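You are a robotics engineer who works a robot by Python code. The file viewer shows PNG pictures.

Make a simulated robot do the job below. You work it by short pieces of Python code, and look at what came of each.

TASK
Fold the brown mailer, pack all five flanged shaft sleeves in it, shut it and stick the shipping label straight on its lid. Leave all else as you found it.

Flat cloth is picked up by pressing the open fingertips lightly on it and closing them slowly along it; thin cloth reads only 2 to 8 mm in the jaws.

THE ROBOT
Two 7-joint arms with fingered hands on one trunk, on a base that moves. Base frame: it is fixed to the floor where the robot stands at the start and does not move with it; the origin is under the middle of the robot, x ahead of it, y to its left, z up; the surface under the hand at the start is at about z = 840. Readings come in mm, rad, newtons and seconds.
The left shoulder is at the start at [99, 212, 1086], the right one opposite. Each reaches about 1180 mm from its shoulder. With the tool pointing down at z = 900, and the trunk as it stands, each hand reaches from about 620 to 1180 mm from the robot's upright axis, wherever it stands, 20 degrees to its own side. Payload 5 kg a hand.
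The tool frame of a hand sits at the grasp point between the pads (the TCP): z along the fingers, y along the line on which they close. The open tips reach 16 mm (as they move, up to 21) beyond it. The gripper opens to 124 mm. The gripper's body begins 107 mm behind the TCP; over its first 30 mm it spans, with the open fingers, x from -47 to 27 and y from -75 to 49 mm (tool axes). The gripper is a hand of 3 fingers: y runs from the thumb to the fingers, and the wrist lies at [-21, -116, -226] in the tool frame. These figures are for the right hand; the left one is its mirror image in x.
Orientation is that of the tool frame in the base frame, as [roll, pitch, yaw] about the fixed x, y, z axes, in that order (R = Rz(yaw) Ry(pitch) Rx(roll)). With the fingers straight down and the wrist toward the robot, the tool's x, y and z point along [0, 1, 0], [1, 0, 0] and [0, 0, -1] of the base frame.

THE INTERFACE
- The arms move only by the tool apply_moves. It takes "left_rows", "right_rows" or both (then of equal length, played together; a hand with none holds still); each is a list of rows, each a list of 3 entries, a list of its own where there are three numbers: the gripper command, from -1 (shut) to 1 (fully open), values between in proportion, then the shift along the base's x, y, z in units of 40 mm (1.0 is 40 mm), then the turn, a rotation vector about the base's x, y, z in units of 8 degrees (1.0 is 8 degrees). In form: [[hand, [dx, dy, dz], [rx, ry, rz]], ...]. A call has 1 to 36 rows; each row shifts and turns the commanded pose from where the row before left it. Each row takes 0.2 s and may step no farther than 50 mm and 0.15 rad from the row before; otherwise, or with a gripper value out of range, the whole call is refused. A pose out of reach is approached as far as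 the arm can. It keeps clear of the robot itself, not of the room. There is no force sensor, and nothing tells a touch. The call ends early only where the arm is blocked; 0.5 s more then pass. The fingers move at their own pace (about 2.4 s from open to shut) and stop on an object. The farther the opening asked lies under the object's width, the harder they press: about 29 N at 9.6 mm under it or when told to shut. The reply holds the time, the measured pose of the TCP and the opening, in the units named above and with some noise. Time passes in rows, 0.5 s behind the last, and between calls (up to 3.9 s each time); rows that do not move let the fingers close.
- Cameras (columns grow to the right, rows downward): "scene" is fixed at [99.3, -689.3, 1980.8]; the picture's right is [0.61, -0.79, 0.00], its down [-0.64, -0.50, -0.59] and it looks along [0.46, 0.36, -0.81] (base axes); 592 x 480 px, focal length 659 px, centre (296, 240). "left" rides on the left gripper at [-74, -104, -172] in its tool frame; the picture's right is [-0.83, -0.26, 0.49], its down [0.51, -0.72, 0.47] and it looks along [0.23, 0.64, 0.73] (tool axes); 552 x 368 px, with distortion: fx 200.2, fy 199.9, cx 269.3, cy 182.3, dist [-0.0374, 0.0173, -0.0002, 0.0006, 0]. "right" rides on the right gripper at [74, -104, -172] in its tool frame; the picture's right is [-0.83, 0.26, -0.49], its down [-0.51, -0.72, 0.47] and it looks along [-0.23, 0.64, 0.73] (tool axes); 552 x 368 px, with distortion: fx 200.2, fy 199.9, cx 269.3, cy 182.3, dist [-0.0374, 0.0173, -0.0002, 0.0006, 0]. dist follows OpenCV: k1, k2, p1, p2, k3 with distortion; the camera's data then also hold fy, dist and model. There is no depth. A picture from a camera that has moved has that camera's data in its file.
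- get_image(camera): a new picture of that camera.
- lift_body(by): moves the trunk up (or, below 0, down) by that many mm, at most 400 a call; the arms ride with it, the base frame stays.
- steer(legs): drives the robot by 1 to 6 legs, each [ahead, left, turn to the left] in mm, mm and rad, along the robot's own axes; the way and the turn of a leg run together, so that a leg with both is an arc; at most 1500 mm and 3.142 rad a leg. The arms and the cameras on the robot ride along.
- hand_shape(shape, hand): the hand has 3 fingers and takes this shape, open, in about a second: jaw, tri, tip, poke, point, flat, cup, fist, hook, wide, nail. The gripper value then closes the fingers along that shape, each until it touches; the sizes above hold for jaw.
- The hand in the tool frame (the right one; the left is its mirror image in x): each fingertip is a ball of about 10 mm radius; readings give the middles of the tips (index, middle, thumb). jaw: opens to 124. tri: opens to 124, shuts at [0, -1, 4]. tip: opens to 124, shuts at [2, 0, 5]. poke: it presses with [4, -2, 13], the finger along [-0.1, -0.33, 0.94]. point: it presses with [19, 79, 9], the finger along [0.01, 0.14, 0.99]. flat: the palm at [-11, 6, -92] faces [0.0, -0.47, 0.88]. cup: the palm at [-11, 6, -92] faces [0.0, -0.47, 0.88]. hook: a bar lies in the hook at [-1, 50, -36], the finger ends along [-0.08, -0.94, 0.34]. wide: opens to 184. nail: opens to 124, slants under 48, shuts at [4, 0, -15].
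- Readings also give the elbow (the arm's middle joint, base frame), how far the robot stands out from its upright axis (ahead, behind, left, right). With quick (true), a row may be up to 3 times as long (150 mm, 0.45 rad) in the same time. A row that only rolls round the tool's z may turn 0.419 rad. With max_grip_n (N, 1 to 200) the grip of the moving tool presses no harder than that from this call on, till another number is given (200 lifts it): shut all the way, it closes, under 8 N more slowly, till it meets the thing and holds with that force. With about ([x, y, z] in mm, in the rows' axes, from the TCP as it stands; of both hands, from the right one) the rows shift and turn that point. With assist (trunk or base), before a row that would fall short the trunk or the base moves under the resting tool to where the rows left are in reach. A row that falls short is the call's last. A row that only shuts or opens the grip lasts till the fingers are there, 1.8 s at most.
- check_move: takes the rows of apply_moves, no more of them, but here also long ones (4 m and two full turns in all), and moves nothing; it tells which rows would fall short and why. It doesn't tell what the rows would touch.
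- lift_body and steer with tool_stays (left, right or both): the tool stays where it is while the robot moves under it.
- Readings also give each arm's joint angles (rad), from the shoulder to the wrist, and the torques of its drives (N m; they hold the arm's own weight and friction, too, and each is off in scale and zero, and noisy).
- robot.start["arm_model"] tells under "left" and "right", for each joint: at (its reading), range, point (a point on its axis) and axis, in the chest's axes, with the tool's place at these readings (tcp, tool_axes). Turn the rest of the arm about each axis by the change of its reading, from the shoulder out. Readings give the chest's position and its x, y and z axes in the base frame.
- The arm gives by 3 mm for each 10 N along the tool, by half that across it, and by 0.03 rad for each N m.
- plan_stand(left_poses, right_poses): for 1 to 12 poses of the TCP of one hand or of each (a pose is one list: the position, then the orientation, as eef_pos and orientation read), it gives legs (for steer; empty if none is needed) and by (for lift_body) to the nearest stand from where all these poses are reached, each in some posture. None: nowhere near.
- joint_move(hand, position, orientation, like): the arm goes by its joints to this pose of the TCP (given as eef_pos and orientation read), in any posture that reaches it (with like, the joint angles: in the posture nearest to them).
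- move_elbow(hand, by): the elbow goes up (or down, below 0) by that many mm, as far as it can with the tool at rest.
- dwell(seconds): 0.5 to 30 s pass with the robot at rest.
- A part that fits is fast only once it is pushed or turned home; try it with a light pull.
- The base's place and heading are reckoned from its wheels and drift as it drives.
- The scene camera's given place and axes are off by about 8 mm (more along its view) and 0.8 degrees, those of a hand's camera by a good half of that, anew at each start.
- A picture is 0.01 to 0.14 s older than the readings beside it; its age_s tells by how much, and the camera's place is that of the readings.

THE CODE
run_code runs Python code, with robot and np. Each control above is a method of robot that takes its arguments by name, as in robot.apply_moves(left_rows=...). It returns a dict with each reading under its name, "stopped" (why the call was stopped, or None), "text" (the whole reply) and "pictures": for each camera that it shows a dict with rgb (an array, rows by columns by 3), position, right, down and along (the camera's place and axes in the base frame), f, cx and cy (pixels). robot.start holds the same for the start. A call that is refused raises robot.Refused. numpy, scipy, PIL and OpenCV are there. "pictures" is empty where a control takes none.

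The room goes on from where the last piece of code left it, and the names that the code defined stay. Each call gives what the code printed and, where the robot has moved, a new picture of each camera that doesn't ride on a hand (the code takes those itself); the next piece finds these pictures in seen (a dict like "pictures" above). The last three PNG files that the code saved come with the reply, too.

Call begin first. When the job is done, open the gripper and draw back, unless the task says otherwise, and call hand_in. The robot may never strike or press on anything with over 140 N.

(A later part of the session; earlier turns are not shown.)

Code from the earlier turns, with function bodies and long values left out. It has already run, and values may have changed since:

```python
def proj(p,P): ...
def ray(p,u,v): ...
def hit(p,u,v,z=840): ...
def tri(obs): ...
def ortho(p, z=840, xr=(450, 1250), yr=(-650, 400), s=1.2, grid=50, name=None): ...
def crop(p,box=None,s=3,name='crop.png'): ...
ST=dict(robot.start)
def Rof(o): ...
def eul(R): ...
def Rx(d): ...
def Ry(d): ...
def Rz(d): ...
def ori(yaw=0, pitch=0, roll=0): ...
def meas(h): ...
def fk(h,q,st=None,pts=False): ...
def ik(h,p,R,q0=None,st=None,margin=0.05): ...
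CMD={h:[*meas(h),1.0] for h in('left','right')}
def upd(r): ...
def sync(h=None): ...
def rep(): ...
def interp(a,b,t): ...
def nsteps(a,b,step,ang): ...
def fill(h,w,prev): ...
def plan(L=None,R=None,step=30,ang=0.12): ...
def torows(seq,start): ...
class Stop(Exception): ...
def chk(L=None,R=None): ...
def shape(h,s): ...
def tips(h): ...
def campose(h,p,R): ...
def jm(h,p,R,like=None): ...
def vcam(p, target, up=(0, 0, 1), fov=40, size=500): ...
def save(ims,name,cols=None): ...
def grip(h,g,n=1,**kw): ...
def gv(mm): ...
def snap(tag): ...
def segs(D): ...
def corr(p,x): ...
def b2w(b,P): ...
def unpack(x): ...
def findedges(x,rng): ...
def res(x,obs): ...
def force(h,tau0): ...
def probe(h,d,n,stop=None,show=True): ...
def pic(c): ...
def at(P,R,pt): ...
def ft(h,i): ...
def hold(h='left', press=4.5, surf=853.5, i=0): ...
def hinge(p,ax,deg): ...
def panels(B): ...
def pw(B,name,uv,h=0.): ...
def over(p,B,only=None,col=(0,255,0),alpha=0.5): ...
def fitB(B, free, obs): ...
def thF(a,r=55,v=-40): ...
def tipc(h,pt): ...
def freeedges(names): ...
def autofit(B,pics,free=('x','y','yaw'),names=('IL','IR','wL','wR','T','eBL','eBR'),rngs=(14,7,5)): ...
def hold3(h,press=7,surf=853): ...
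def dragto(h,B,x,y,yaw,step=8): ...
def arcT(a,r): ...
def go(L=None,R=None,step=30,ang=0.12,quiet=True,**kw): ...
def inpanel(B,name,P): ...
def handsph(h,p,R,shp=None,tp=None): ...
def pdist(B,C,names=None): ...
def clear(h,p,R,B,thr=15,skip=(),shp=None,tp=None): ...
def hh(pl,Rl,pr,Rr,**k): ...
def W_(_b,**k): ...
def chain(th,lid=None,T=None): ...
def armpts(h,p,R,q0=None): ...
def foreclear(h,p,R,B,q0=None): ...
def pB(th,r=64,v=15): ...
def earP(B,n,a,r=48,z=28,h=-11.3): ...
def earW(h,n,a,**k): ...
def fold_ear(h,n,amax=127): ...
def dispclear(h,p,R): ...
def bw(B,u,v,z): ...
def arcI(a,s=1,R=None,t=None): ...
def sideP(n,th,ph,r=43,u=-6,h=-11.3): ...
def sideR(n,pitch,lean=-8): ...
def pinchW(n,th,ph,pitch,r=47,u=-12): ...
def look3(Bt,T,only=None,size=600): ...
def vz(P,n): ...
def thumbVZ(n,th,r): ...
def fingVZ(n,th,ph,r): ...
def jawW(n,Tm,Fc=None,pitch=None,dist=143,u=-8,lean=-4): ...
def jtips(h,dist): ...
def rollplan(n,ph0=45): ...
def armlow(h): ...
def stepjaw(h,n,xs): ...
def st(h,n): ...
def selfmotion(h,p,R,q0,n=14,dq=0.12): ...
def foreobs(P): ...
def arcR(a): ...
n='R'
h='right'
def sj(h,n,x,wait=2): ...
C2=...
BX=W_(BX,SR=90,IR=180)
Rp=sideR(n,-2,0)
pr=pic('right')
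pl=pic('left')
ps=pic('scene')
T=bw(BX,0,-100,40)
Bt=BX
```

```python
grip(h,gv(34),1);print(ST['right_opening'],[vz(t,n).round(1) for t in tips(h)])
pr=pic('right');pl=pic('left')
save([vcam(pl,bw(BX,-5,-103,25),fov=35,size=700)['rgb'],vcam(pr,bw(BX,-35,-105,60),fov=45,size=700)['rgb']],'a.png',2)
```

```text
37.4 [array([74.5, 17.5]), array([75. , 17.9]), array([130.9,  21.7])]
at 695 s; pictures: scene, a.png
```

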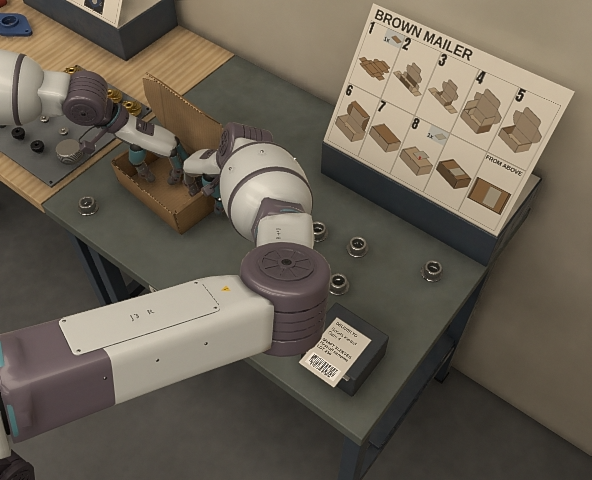

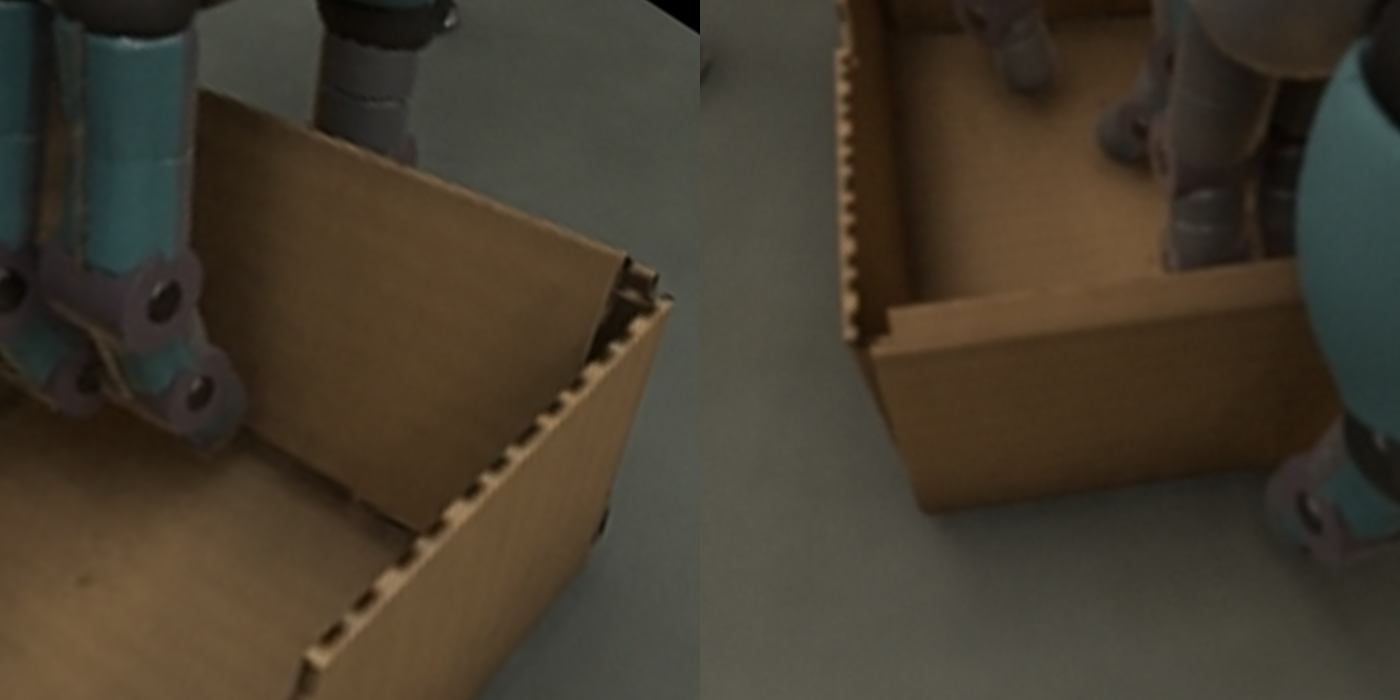

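```python
grip(h,-1,1);print(ST['right_opening'],[vz(t,n).round(1) for t in tips(h)])
pL=CMD['left'][0].copy()
go(L=[(pL+[0,0,22],)],step=8)
go(L=[(pL+[0,0,125],None,-1)],step=25)
Rq=Rz(BX['yaw'])@Ry(-4)@ori(-90,0)
TL=np.array([[-8,10,5],[16,10,5],[0,-11,4.]])
way=[(bw(BX,-46,-20,122),Rq),(bw(BX,-46,-101.5,112),Rq)]
for p,R in [(CMD['left'][0],CMD['left'][1])]+way+[(bw(BX,-46,-60,117),Rq)]:
    print(hh(p,R,CMD[h][0],CMD[h][1],tl=TL),clear('left',p,R,BX,thr=20,tp=TL))
go(L=way[:1],step=25)
go(L=way[1:],step=20)
rep();print(armlow('left'))
pr=pic('right');pl=pic('left');ps=pic('scene')
T=bw(BX,-20,-100,60)
save([over(vcam(pr,T,fov=65,size=600),BX,['SR','IR']),over(vcam(ps,T,fov=12,size=600),BX,['SR','IR']),over(vcam(pl,T,fov=60,size=600),BX,['SR','IR','F'])],'a.png',3)
```

```text
17.1 [array([92. , 16.9]), array([91.5, 18.4]), array([117.2,  21. ])]
f0/f0:56 ['f1-T:20', 'palm-T:16']
f1/palm:26 []
f1/palm:14 []
f1/palm:13 []
L [642.   27.5 954.6] err [-0.   1.  -0.4] ang [ 0.1 -0.3 -0.1] open 0.1 q [ 1.43  0.7  -1.44  1.7   1.69 -0.98 -0.84]
R [713.7  15.5 865.9] err [ 2.4 -0.2 -1.1] ang [0.1 0.1 0.1] open 13.0 q [ 1.54  0.49 -1.74  1.38  1.85 -0.76 -0.79]
low 1124 at [570. 258.] elbow [ 391.  491. 1223.] disp 504
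at 704 s; pictures: scene, a.png
```

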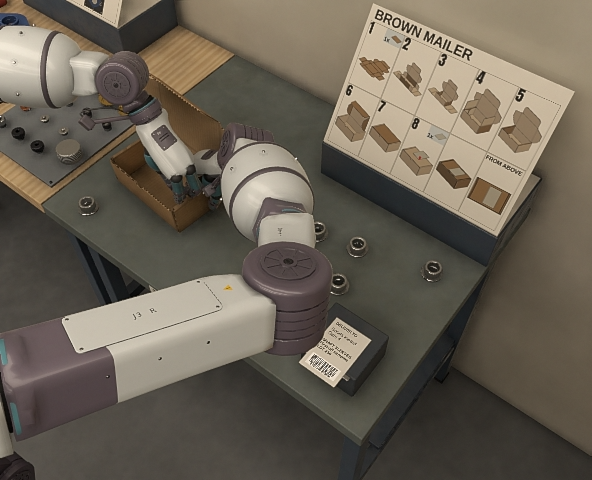

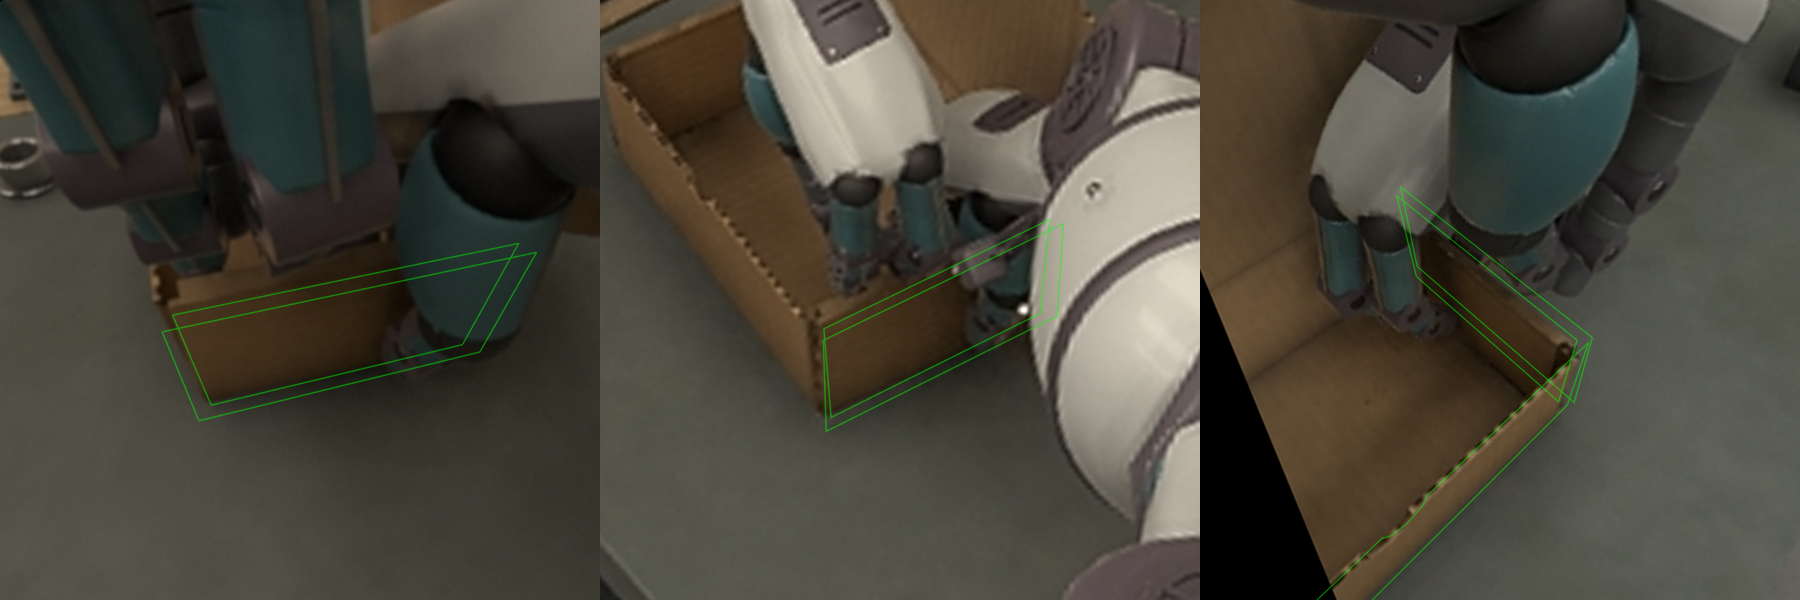

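```python
print(ST['left_fingertips'])
a=ortho(ps,916,(600,780),(-10,260),s=3,grid=20);b=ortho(pl,916,(600,780),(-10,260),s=3,grid=20)
save([a,b],'a.png',2)
```

```text
[[-9.8, 5.7, 5.2], [16.0, 3.7, 3.4], [0.5, -4.0, 1.9]]
at 704 s; pictures: a.png
```

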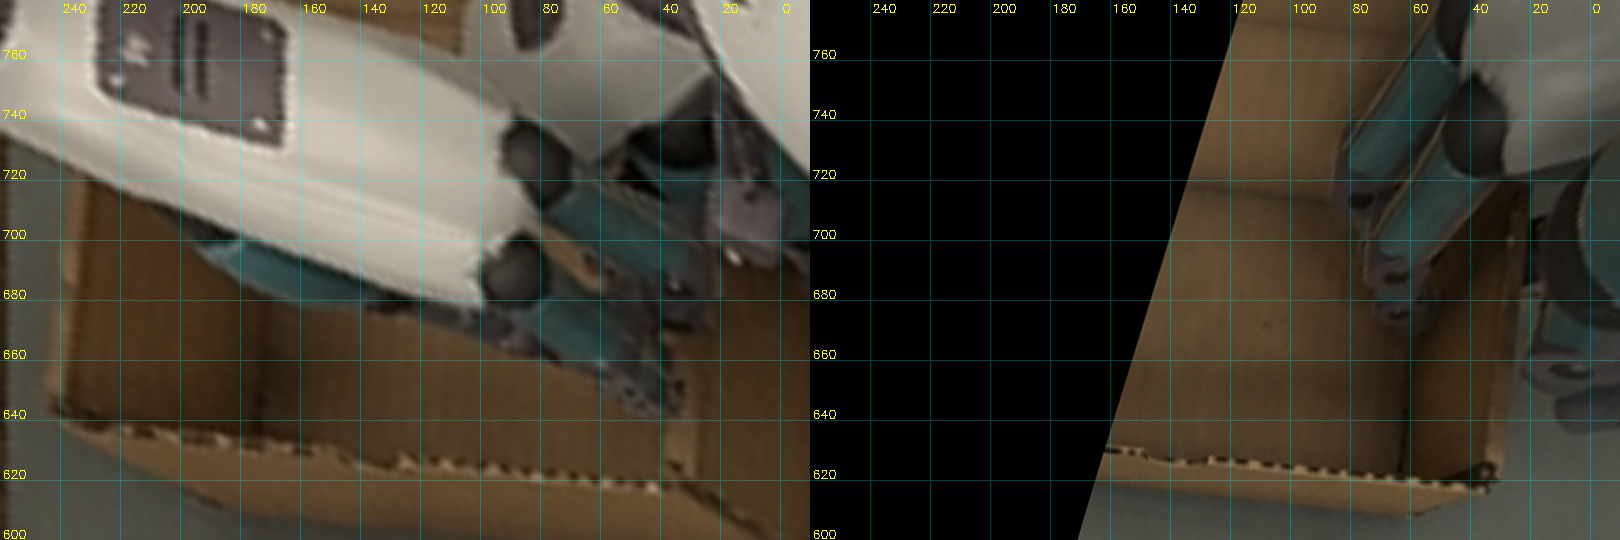

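```python
B2=W_(BX,x=698.6,y=130.5,yaw=-6.0)
only=['SR','IR','F','bot','IL','SL']
save([over(vcam(pr,bw(B2,-30,-100,40),fov=50,size=650),B2,only),over(vcam(ps,bw(B2,-20,0,40),fov=13,size=650),B2,only),over(vcam(pl,bw(B2,-20,-60,30),fov=60,size=650),B2,only)],'a.png',3)
print([np.round(inpanel(B2,'bot',t),1) for t in tips('right')])
```

```text
[array([ 18. , -95.5,  18.6]), array([ 43. , -95.6,  19.9]), array([  26.9, -119. ,   21.1])]
at 704 s; pictures: a.png
```

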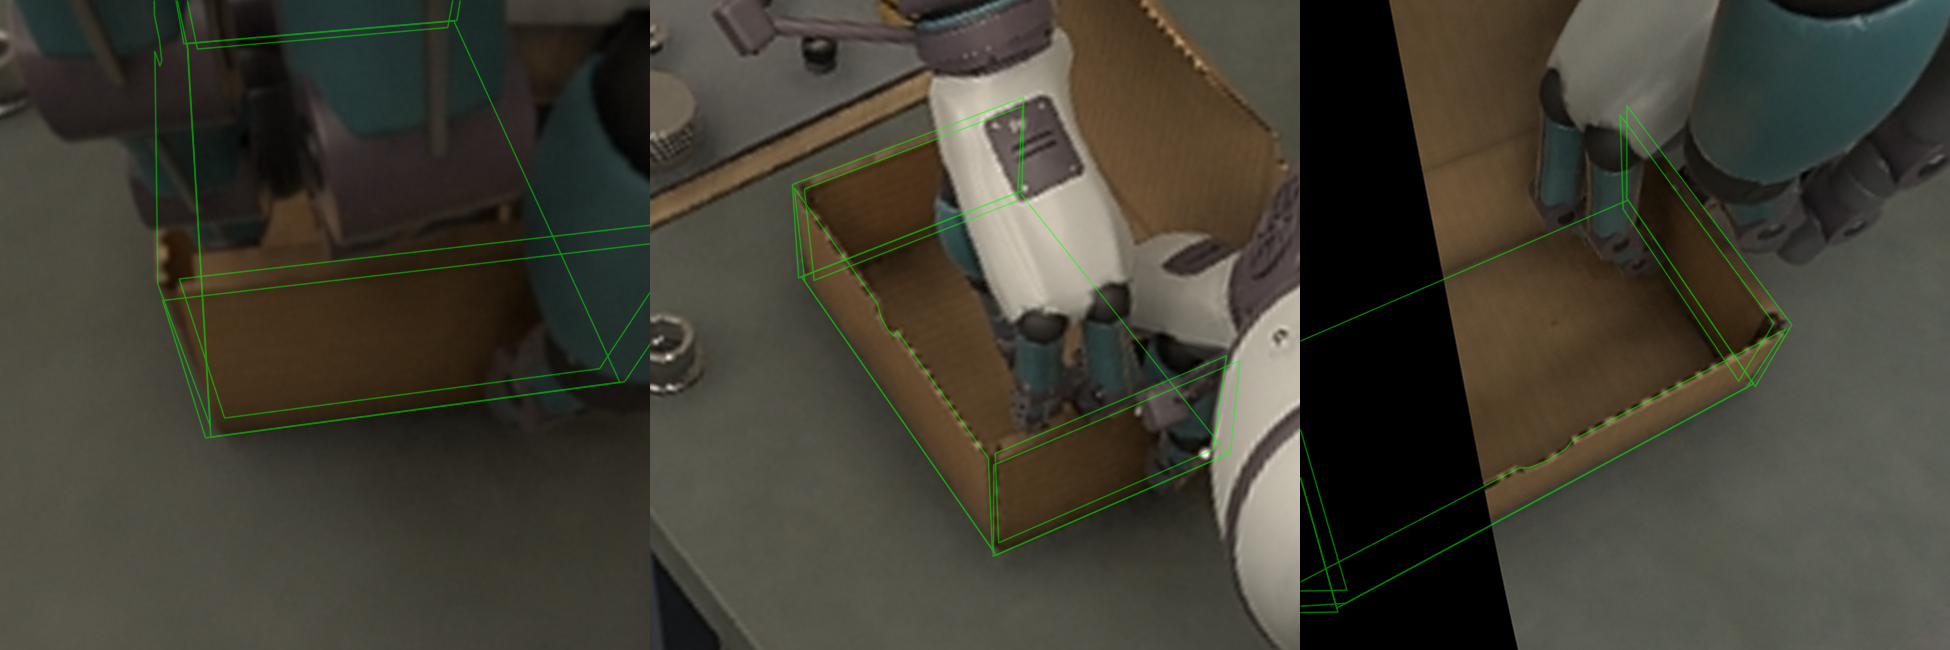

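```python
BX=B2;Rq=Rz(BX['yaw'])@Ry(-4)@ori(-90,0)
go(L=[(bw(BX,-46,-98.5,112),Rq),(bw(BX,-46,-98.5,98),Rq)],step=10)
tl0=np.array(ST['left_joint torques'])
def pr_():print('F',force('left',tl0).round(1),[np.round(inpanel(BX,'bot',t),1).tolist() for t in tips('left')],'R',ST['right_opening'],[vz(t,n).round(1).tolist() for t in tips('right')])
for z in(88,79):
    go(L=[(bw(BX,-46,-98.5,z),Rq)],step=4);pr_()
go(R=[(bw(BX,24,-106.5,24),None,gv(22))]+[(None,None,None)]*2,step=3);pr_()
for z in(72,66,61):
    go(L=[(bw(BX,-46,-98.5,z),Rq)],step=3);pr_()
pr=pic('right');pl=pic('left')
save([vcam(pr,bw(BX,-40,-100,60),fov=40,size=650)['rgb'],vcam(pl,bw(BX,-20,-90,30),fov=45,size=650)['rgb']],'a.png',2)
```

```text
F [ 1.6 -2.2  3. ] [[-56.5, -103.8, 85.1], [-28.8, -103.4, 88.5], [-43.8, -95.4, 88.5]] R 12.5 [[93.8, 17.2], [93.6, 17.3], [117.3, 19.5]]
F [ 0.1 -3.3 14. ] [[-53.2, -103.8, 82.3], [-29.5, -104.4, 86.2], [-41.9, -92.8, 85.3]] R 12.5 [[95.2, 17.5], [95.1, 17.6], [118.1, 19.8]]
F [-2.7 -1.9 11.9] [[-54.3, -104.0, 83.2], [-29.7, -104.7, 87.0], [-42.6, -96.0, 85.5]] R 20.1 [[87.0, 16.6], [87.1, 18.8], [119.4, 20.3]]
F [ 3.7 -7.6 19.9] [[-52.1, -104.0, 81.5], [-29.4, -104.5, 86.1], [-40.6, -95.1, 83.8]] R 18.3 [[87.2, 16.6], [88.7, 18.3], [118.0, 20.3]]
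F [ 4.8 -8.  29.7] [[-51.9, -103.2, 80.8], [-28.3, -105.6, 84.7], [-38.4, -96.7, 82.2]] R 15.8 [[87.7, 17.5], [88.5, 19.2], [118.2, 20.2]]
F [ 3.9 -8.4 36.7] [[-51.6, -104.1, 83.2], [-27.1, -107.4, 87.3], [-38.1, -97.6, 84.6]] R 17.4 [[87.8, 17.2], [88.6, 19.1], [117.7, 21.3]]
at 712 s; pictures: scene, a.png
```

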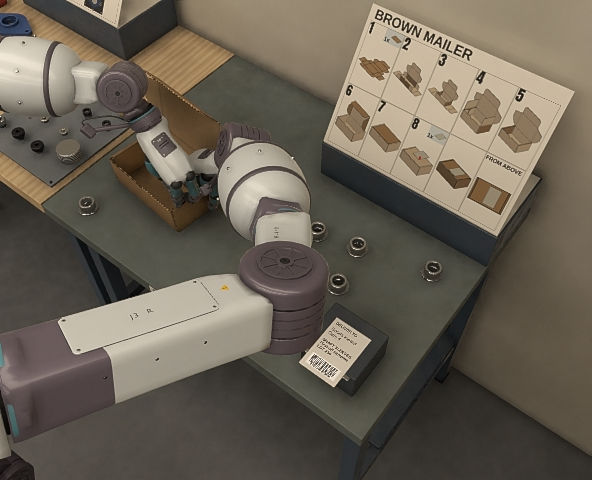

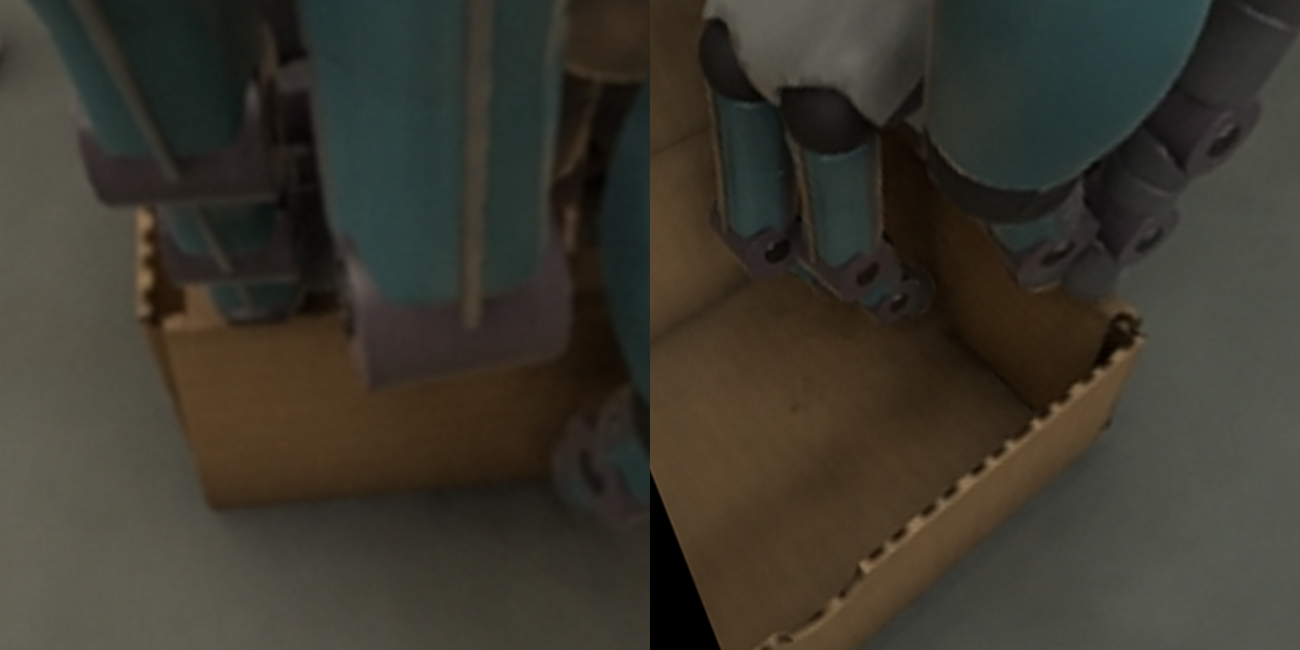

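```python
go(L=[(bw(BX,-46,-97,66),Rq)],step=3);pr_()
grip(h,-1,1);pr_()
go(L=[(bw(BX,-46,-97,58),Rq)],step=3);pr_()
pr=pic('right');pl=pic('left')
a=[vcam(pr,bw(BX,-40,-100,60),fov=40,size=650)['rgb'],vcam(pl,bw(BX,-20,-90,30),fov=45,size=650)['rgb']]
grip(h,gv(38),1);pr_()
pl=pic('left')
save(a+[vcam(pl,bw(BX,-20,-90,30),fov=45,size=650)['rgb']],'a.png',3)
```

```text
F [  2.5 -10.6  28.7] [[-52.0, -103.8, 81.6], [-27.2, -106.9, 85.3], [-38.1, -97.1, 82.6]] R 16.8 [[87.8, 17.7], [88.6, 19.6], [117.7, 21.8]]
F [ 1.8 -9.2 28.3] [[-52.3, -103.3, 81.6], [-27.5, -106.5, 85.3], [-38.5, -97.1, 82.7]] R 11.9 [[90.6, 19.1], [90.5, 19.6], [113.8, 21.2]]
F [ 0.8 -7.9 40.6] [[-51.6, -102.8, 81.4], [-27.3, -106.8, 84.9], [-38.1, -97.3, 82.3]] R 12.0 [[91.3, 18.6], [90.3, 19.5], [113.6, 20.9]]
F [ 1.9 -8.4 38.8] [[-51.6, -102.5, 81.4], [-27.3, -106.5, 84.9], [-38.2, -97.0, 82.3]] R 39.4 [[77.0, 18.0], [76.6, 18.0], [135.6, 21.8]]
at 716 s; pictures: scene, a.png
```

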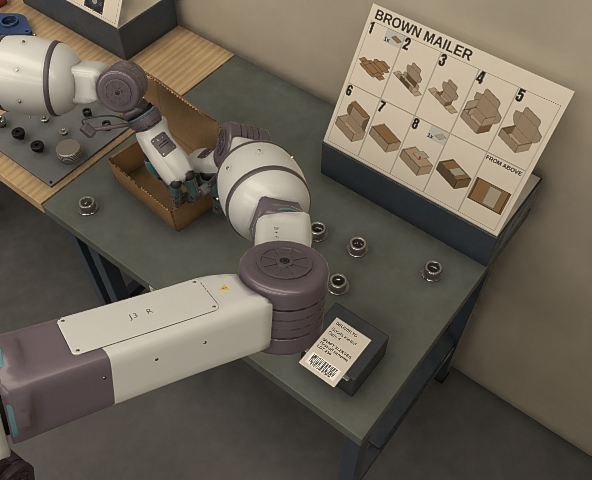

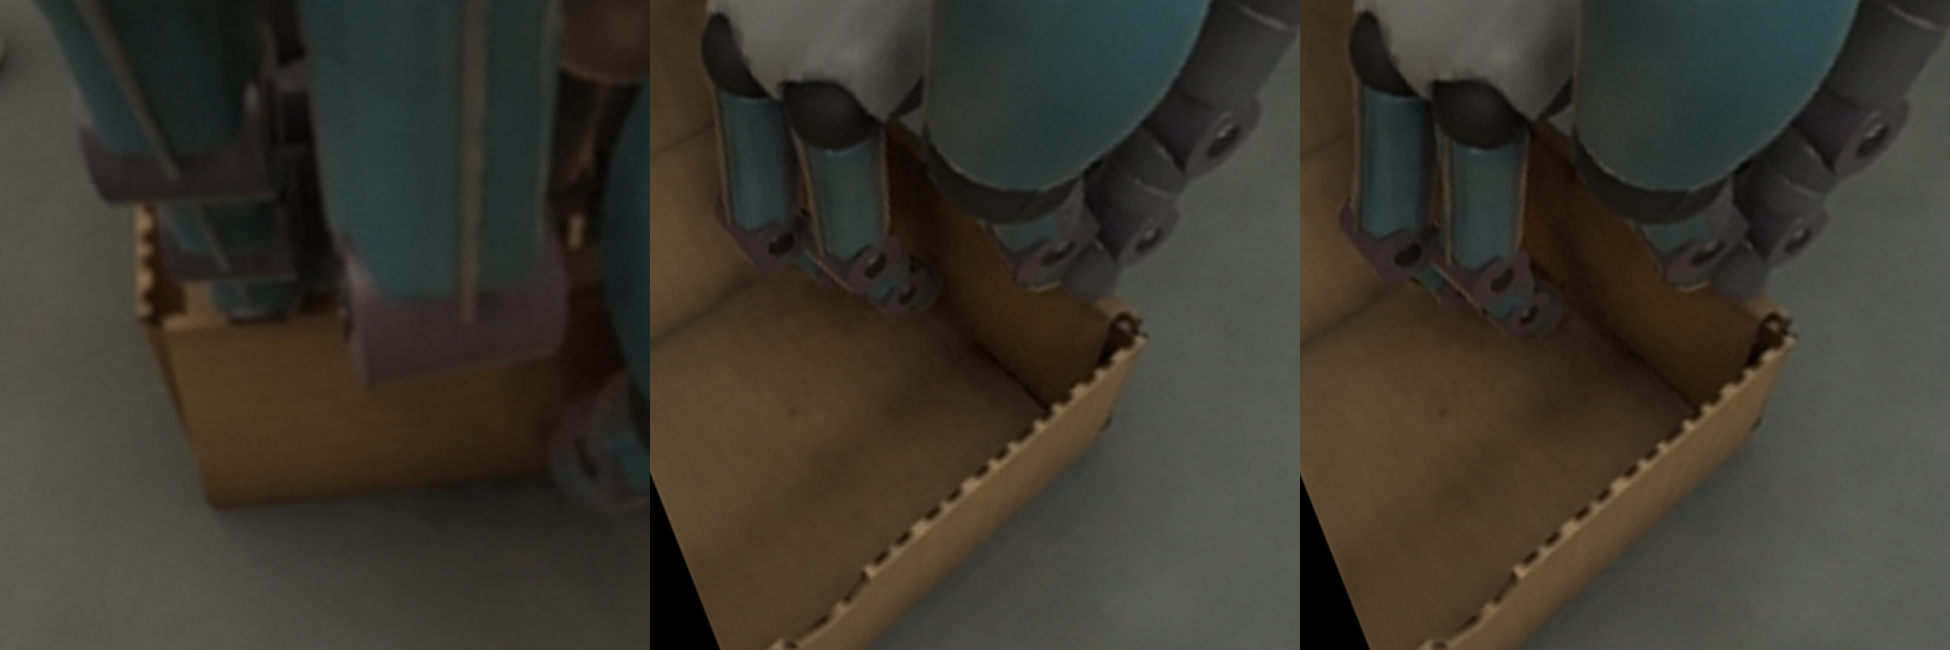

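```python
go(L=[(bw(BX,-46,-99,80),Rq),(bw(BX,-46,-99,96),Rq)],step=5)
go(L=[(bw(BX,-46,-85,125),Rq)],step=15)
go(L=[(bw(BX,-46,10,135),Rq)],step=25)
pr=pic('right');pl=pic('left')
save([vcam(pr,bw(BX,-30,-100,50),fov=50,size=650)['rgb'],vcam(pl,bw(BX,0,-100,30),fov=35,size=650)['rgb']],'a.png',2)
```

```text
at 723 s; pictures: scene, a.png
```

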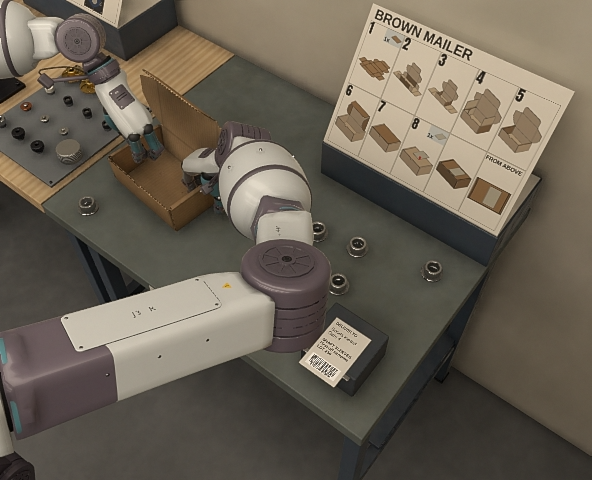

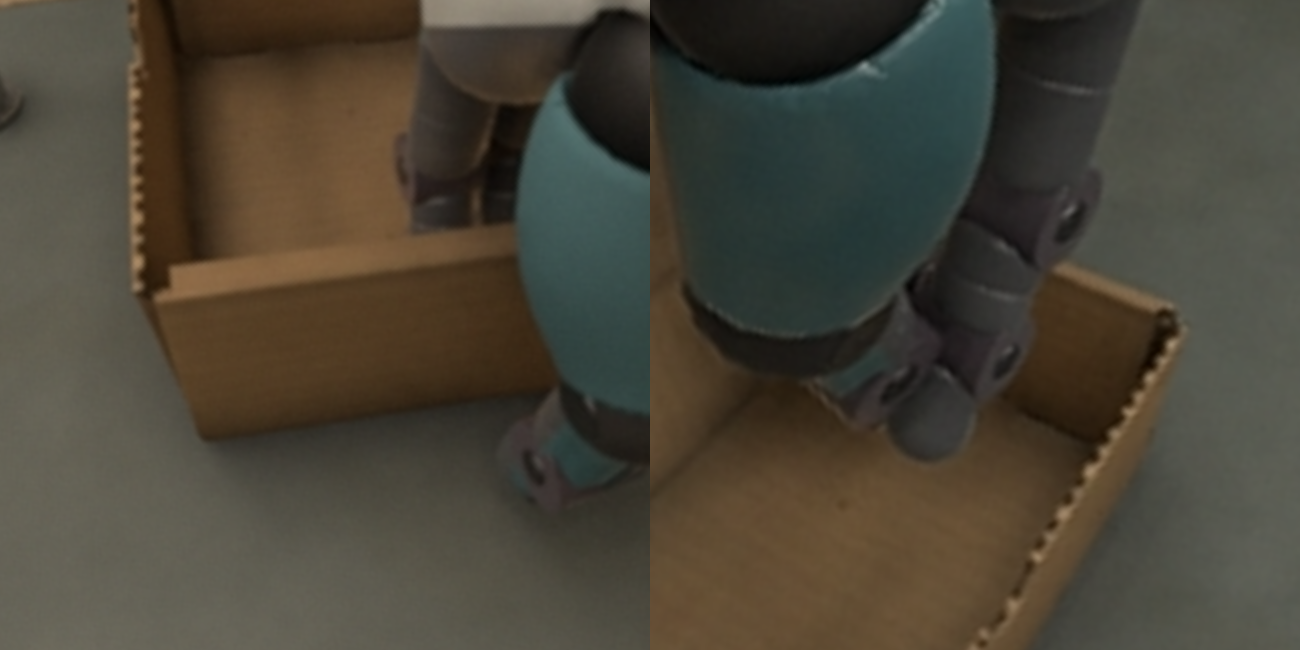

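```python
p=CMD['right'][0].copy()
go(R=[(p+[0,4,0],)],step=5)
go(R=[(p+[0,4,100],)],step=20)
go(R=[(p+[-20,-50,130],ori(90+BX['yaw'],5))],L=[(bw(BX,-30,120,140),ori(-90+BX['yaw'],5))],step=30)
pr=pic('right');pl=pic('left');ps=pic('scene')
T=bw(BX,0,0,40)
save([over(vcam(pr,T,fov=60,size=650),BX,None),over(vcam(ps,T,fov=16,size=650),BX,None),over(vcam(pl,T,fov=60,size=650),BX,None)],'a.png',3)
save([vcam(pr,bw(BX,0,100,20),fov=28,size=700)['rgb'],vcam(pl,bw(BX,0,-100,20),fov=28,size=700)['rgb']],'b.png',2)
```

```text
at 730 s; pictures: scene, a.png, b.png
```

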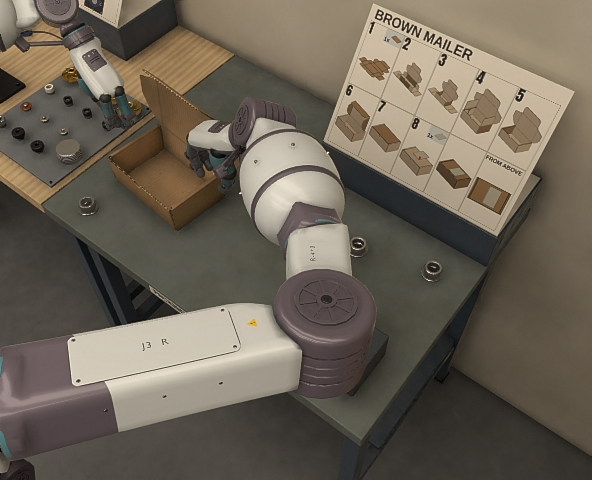

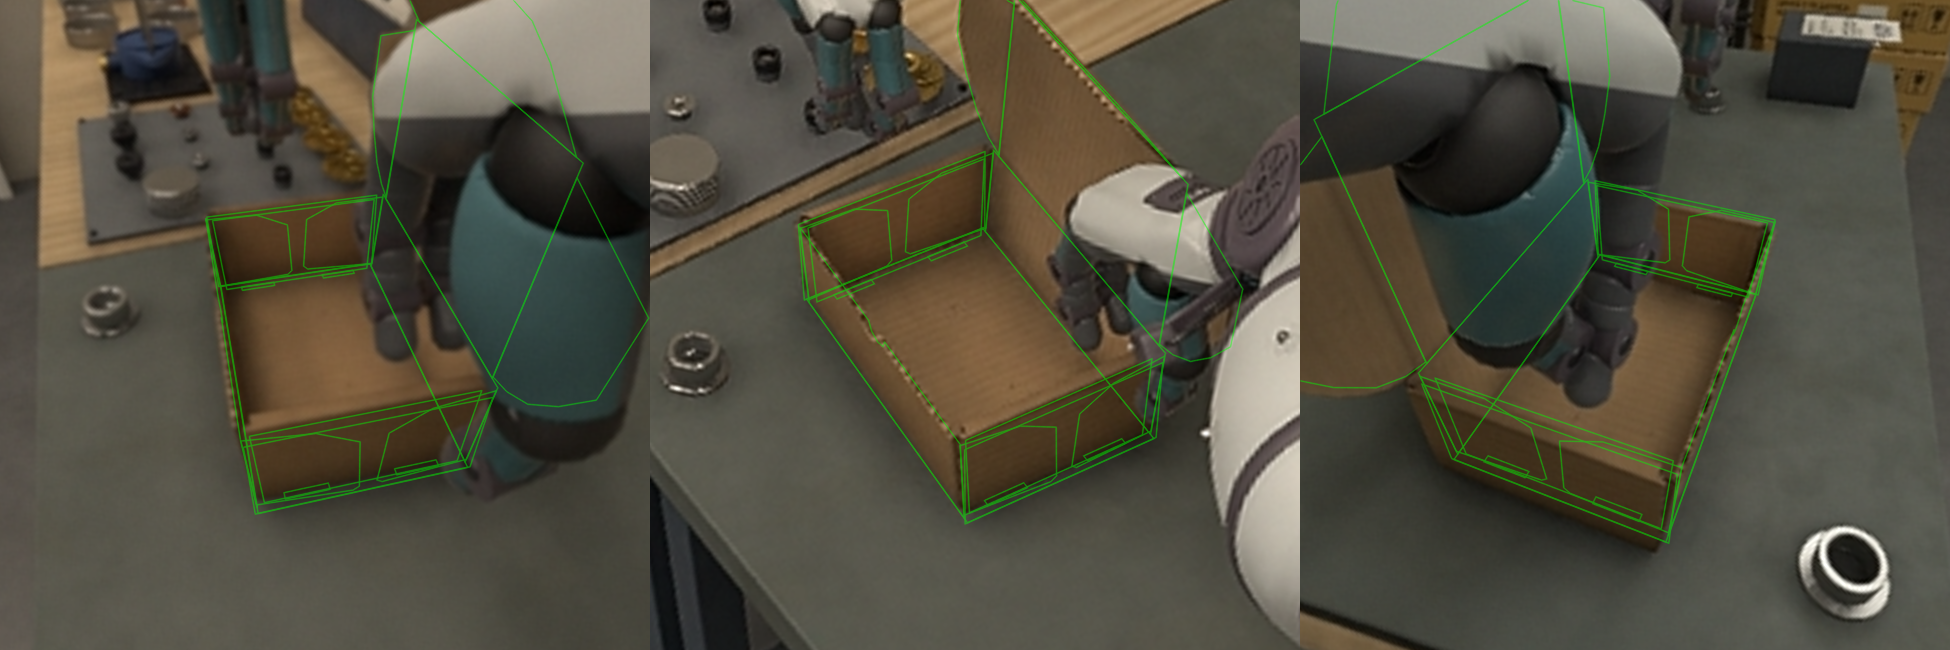

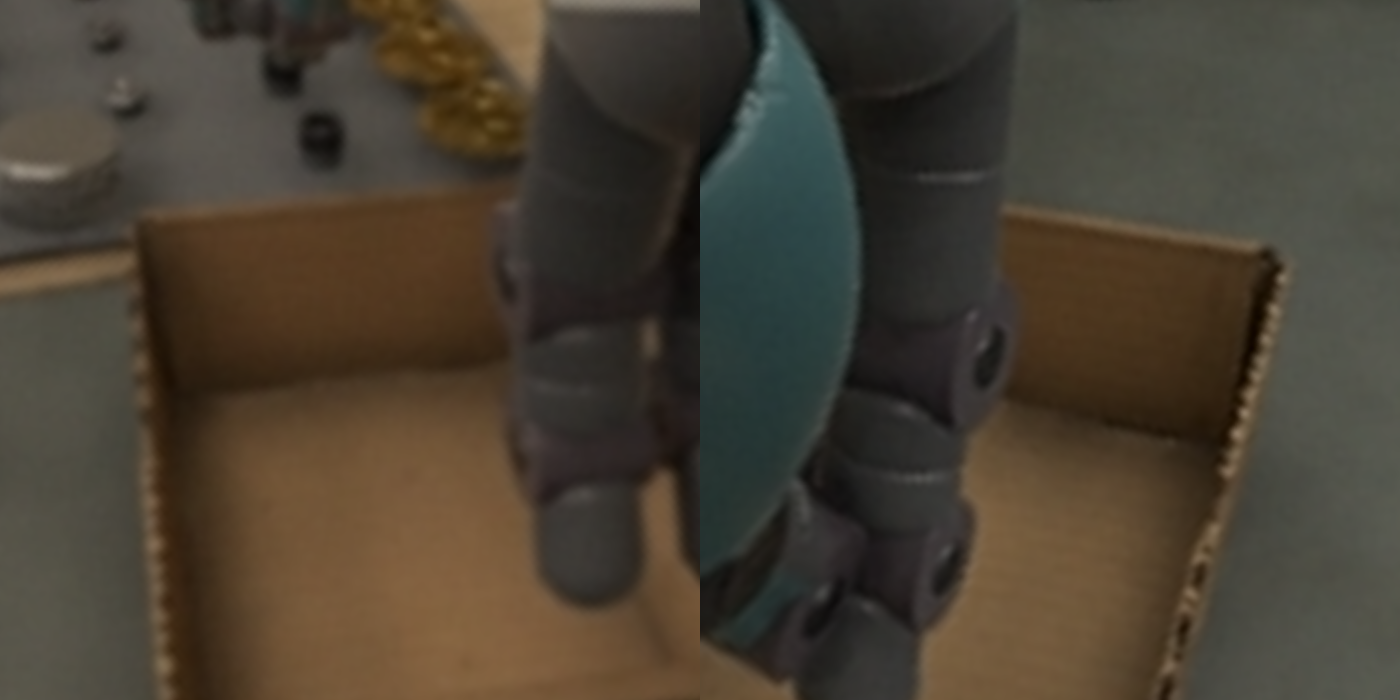

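```python
go(R=[(np.array([720,-250,1010.]),ori(60,0),1)],step=35)
pr=pic('right');pl=pic('left');ps=pic('scene')
save([ortho(ps,865,(660,980),(-500,-150),s=2.2,grid=50),ortho(pr,865,(660,980),(-500,-150),s=2.2,grid=50)],'a.png',2)
save([ortho(ps,916,(600,800),(0,280),s=3,grid=20),ortho(pl,916,(600,800),(0,280),s=3,grid=20)],'b.png',2)
save([pr['rgb']],'c.png',1)
```

```text
at 734 s; pictures: scene, a.png, b.png, c.png
```

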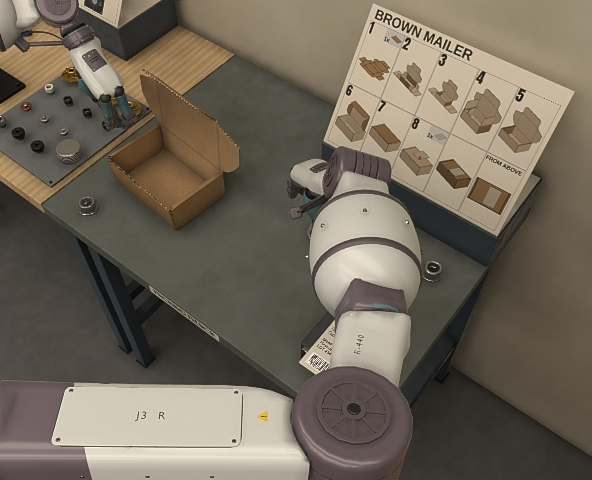

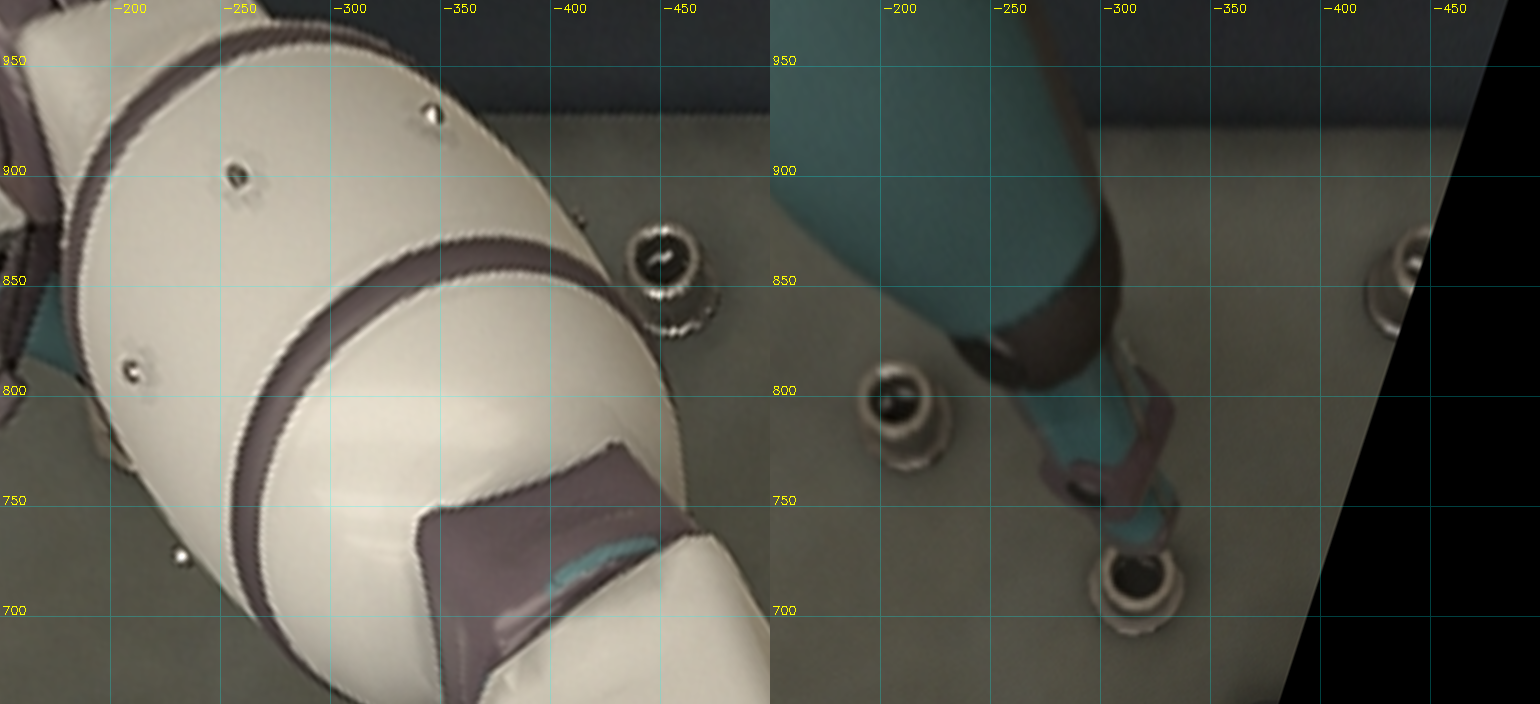

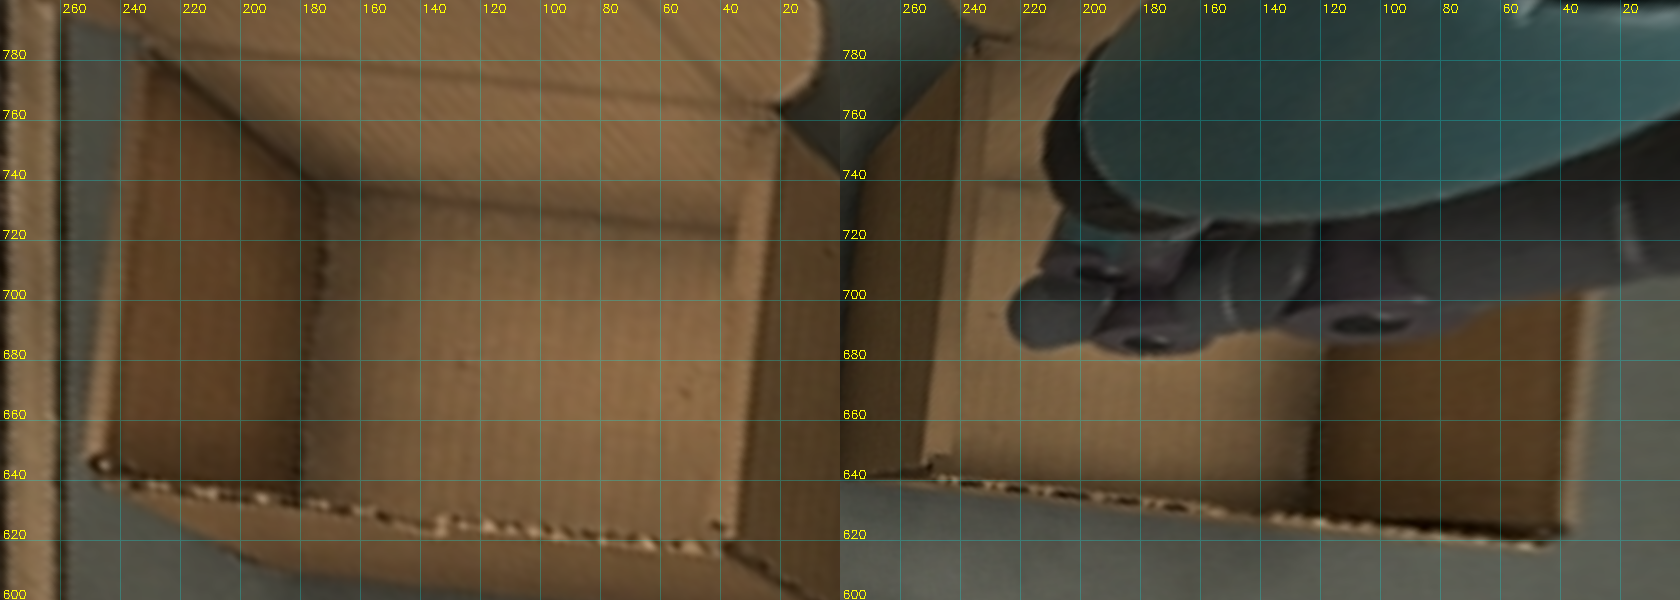

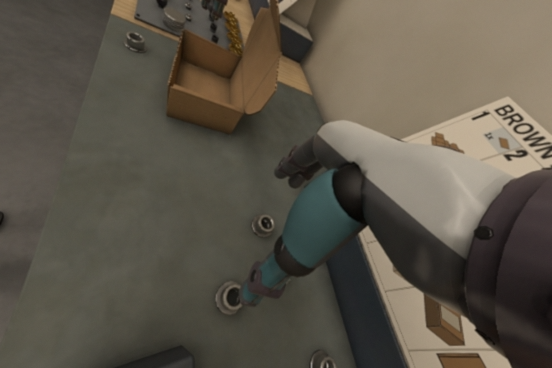

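```python
BX=W_(BX,x=698.3,y=136.5,yaw=-6.3,B=84.5,F=88.5)
SL_={1:(798,-206),2:(819,-297),3:(719,-316.5),4:(862,-451),5:(548,243)}
def tpj(op,h='right'):
    m=1 if h=='right' else -1
    return np.array([[9*m,op/2+10,4.5],[-16*m,op/2+10,5],[0,-op/2-10,3]])
for (u,v,pt,ln) in [(28,38,0,-6),(28,-38,0,-6),(28,55,12,-6),(28,-55,-12,-6),(28,0,0,-6),(-20,30,0,-3),(-20,-30,0,-3),(28,48,6,-6),(28,-48,-6,-6)]:
    R=sideR('R',pt,ln);p=bw(BX,u,v,19)
    print(u,v,pt,clear('right',p,R,BX,thr=14,tp=tpj(44),skip=('t0','t1','t2')))
save([over(vcam(ps,bw(BX,0,0,80),fov=17,size=900),BX,['F','B','SL','SR','lid','T','wL','wR']),over(vcam(pr,bw(BX,0,0,80),fov=40,size=900),BX,['F','B','SL','SR','lid','T','wL','wR'])],'a.png',2)
```

```text
28 38 0 ['wr-T:-25', 'f0-eFL:13', 'f0-eBL:3', 'f1-eBL:3', 'f0-SL:7', 'f1-SL:7', 'f0-IL:1', 'f1-IL:1']
28 -38 0 ['wr-T:13', 'th-eBR:14', 'th-SR:11', 'th-IR:6']
28 55 12 ['wr-lid:2', 'wr-T:-12', 'f0-eFL:12', 'f0-eBL:-0', 'f1-eBL:-3', 'f0-SL:0', 'f1-SL:1', 'f0-IL:-6', 'f1-IL:-5', 'wr-wR:3']
28 -55 -12 ['f0-bot:8', 'f1-bot:10', 'wr-T:-11', 'th-eBR:6', 'th-SR:6', 'th-IR:-0']
28 0 0 ['wr-T:-15']
-20 30 0 ['wr-T:9', 'f0-eFL:11', 'f1-eFL:12', 'f0-IL:9', 'f1-IL:9']
-20 -30 0 ['th-IR:13']
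28 48 6 ['wr-lid:8', 'wr-T:-20', 'f0-eFL:11', 'f0-eBL:-1', 'f1-eBL:-2', 'f0-SL:2', 'f1-SL:2', 'f0-IL:-4', 'f1-IL:-4', 'wr-wR:10']
28 -48 -6 ['f0-bot:12', 'wr-T:2', 'th-eBR:9', 'th-SR:9', 'th-IR:3']
at 734 s; pictures: a.png
```

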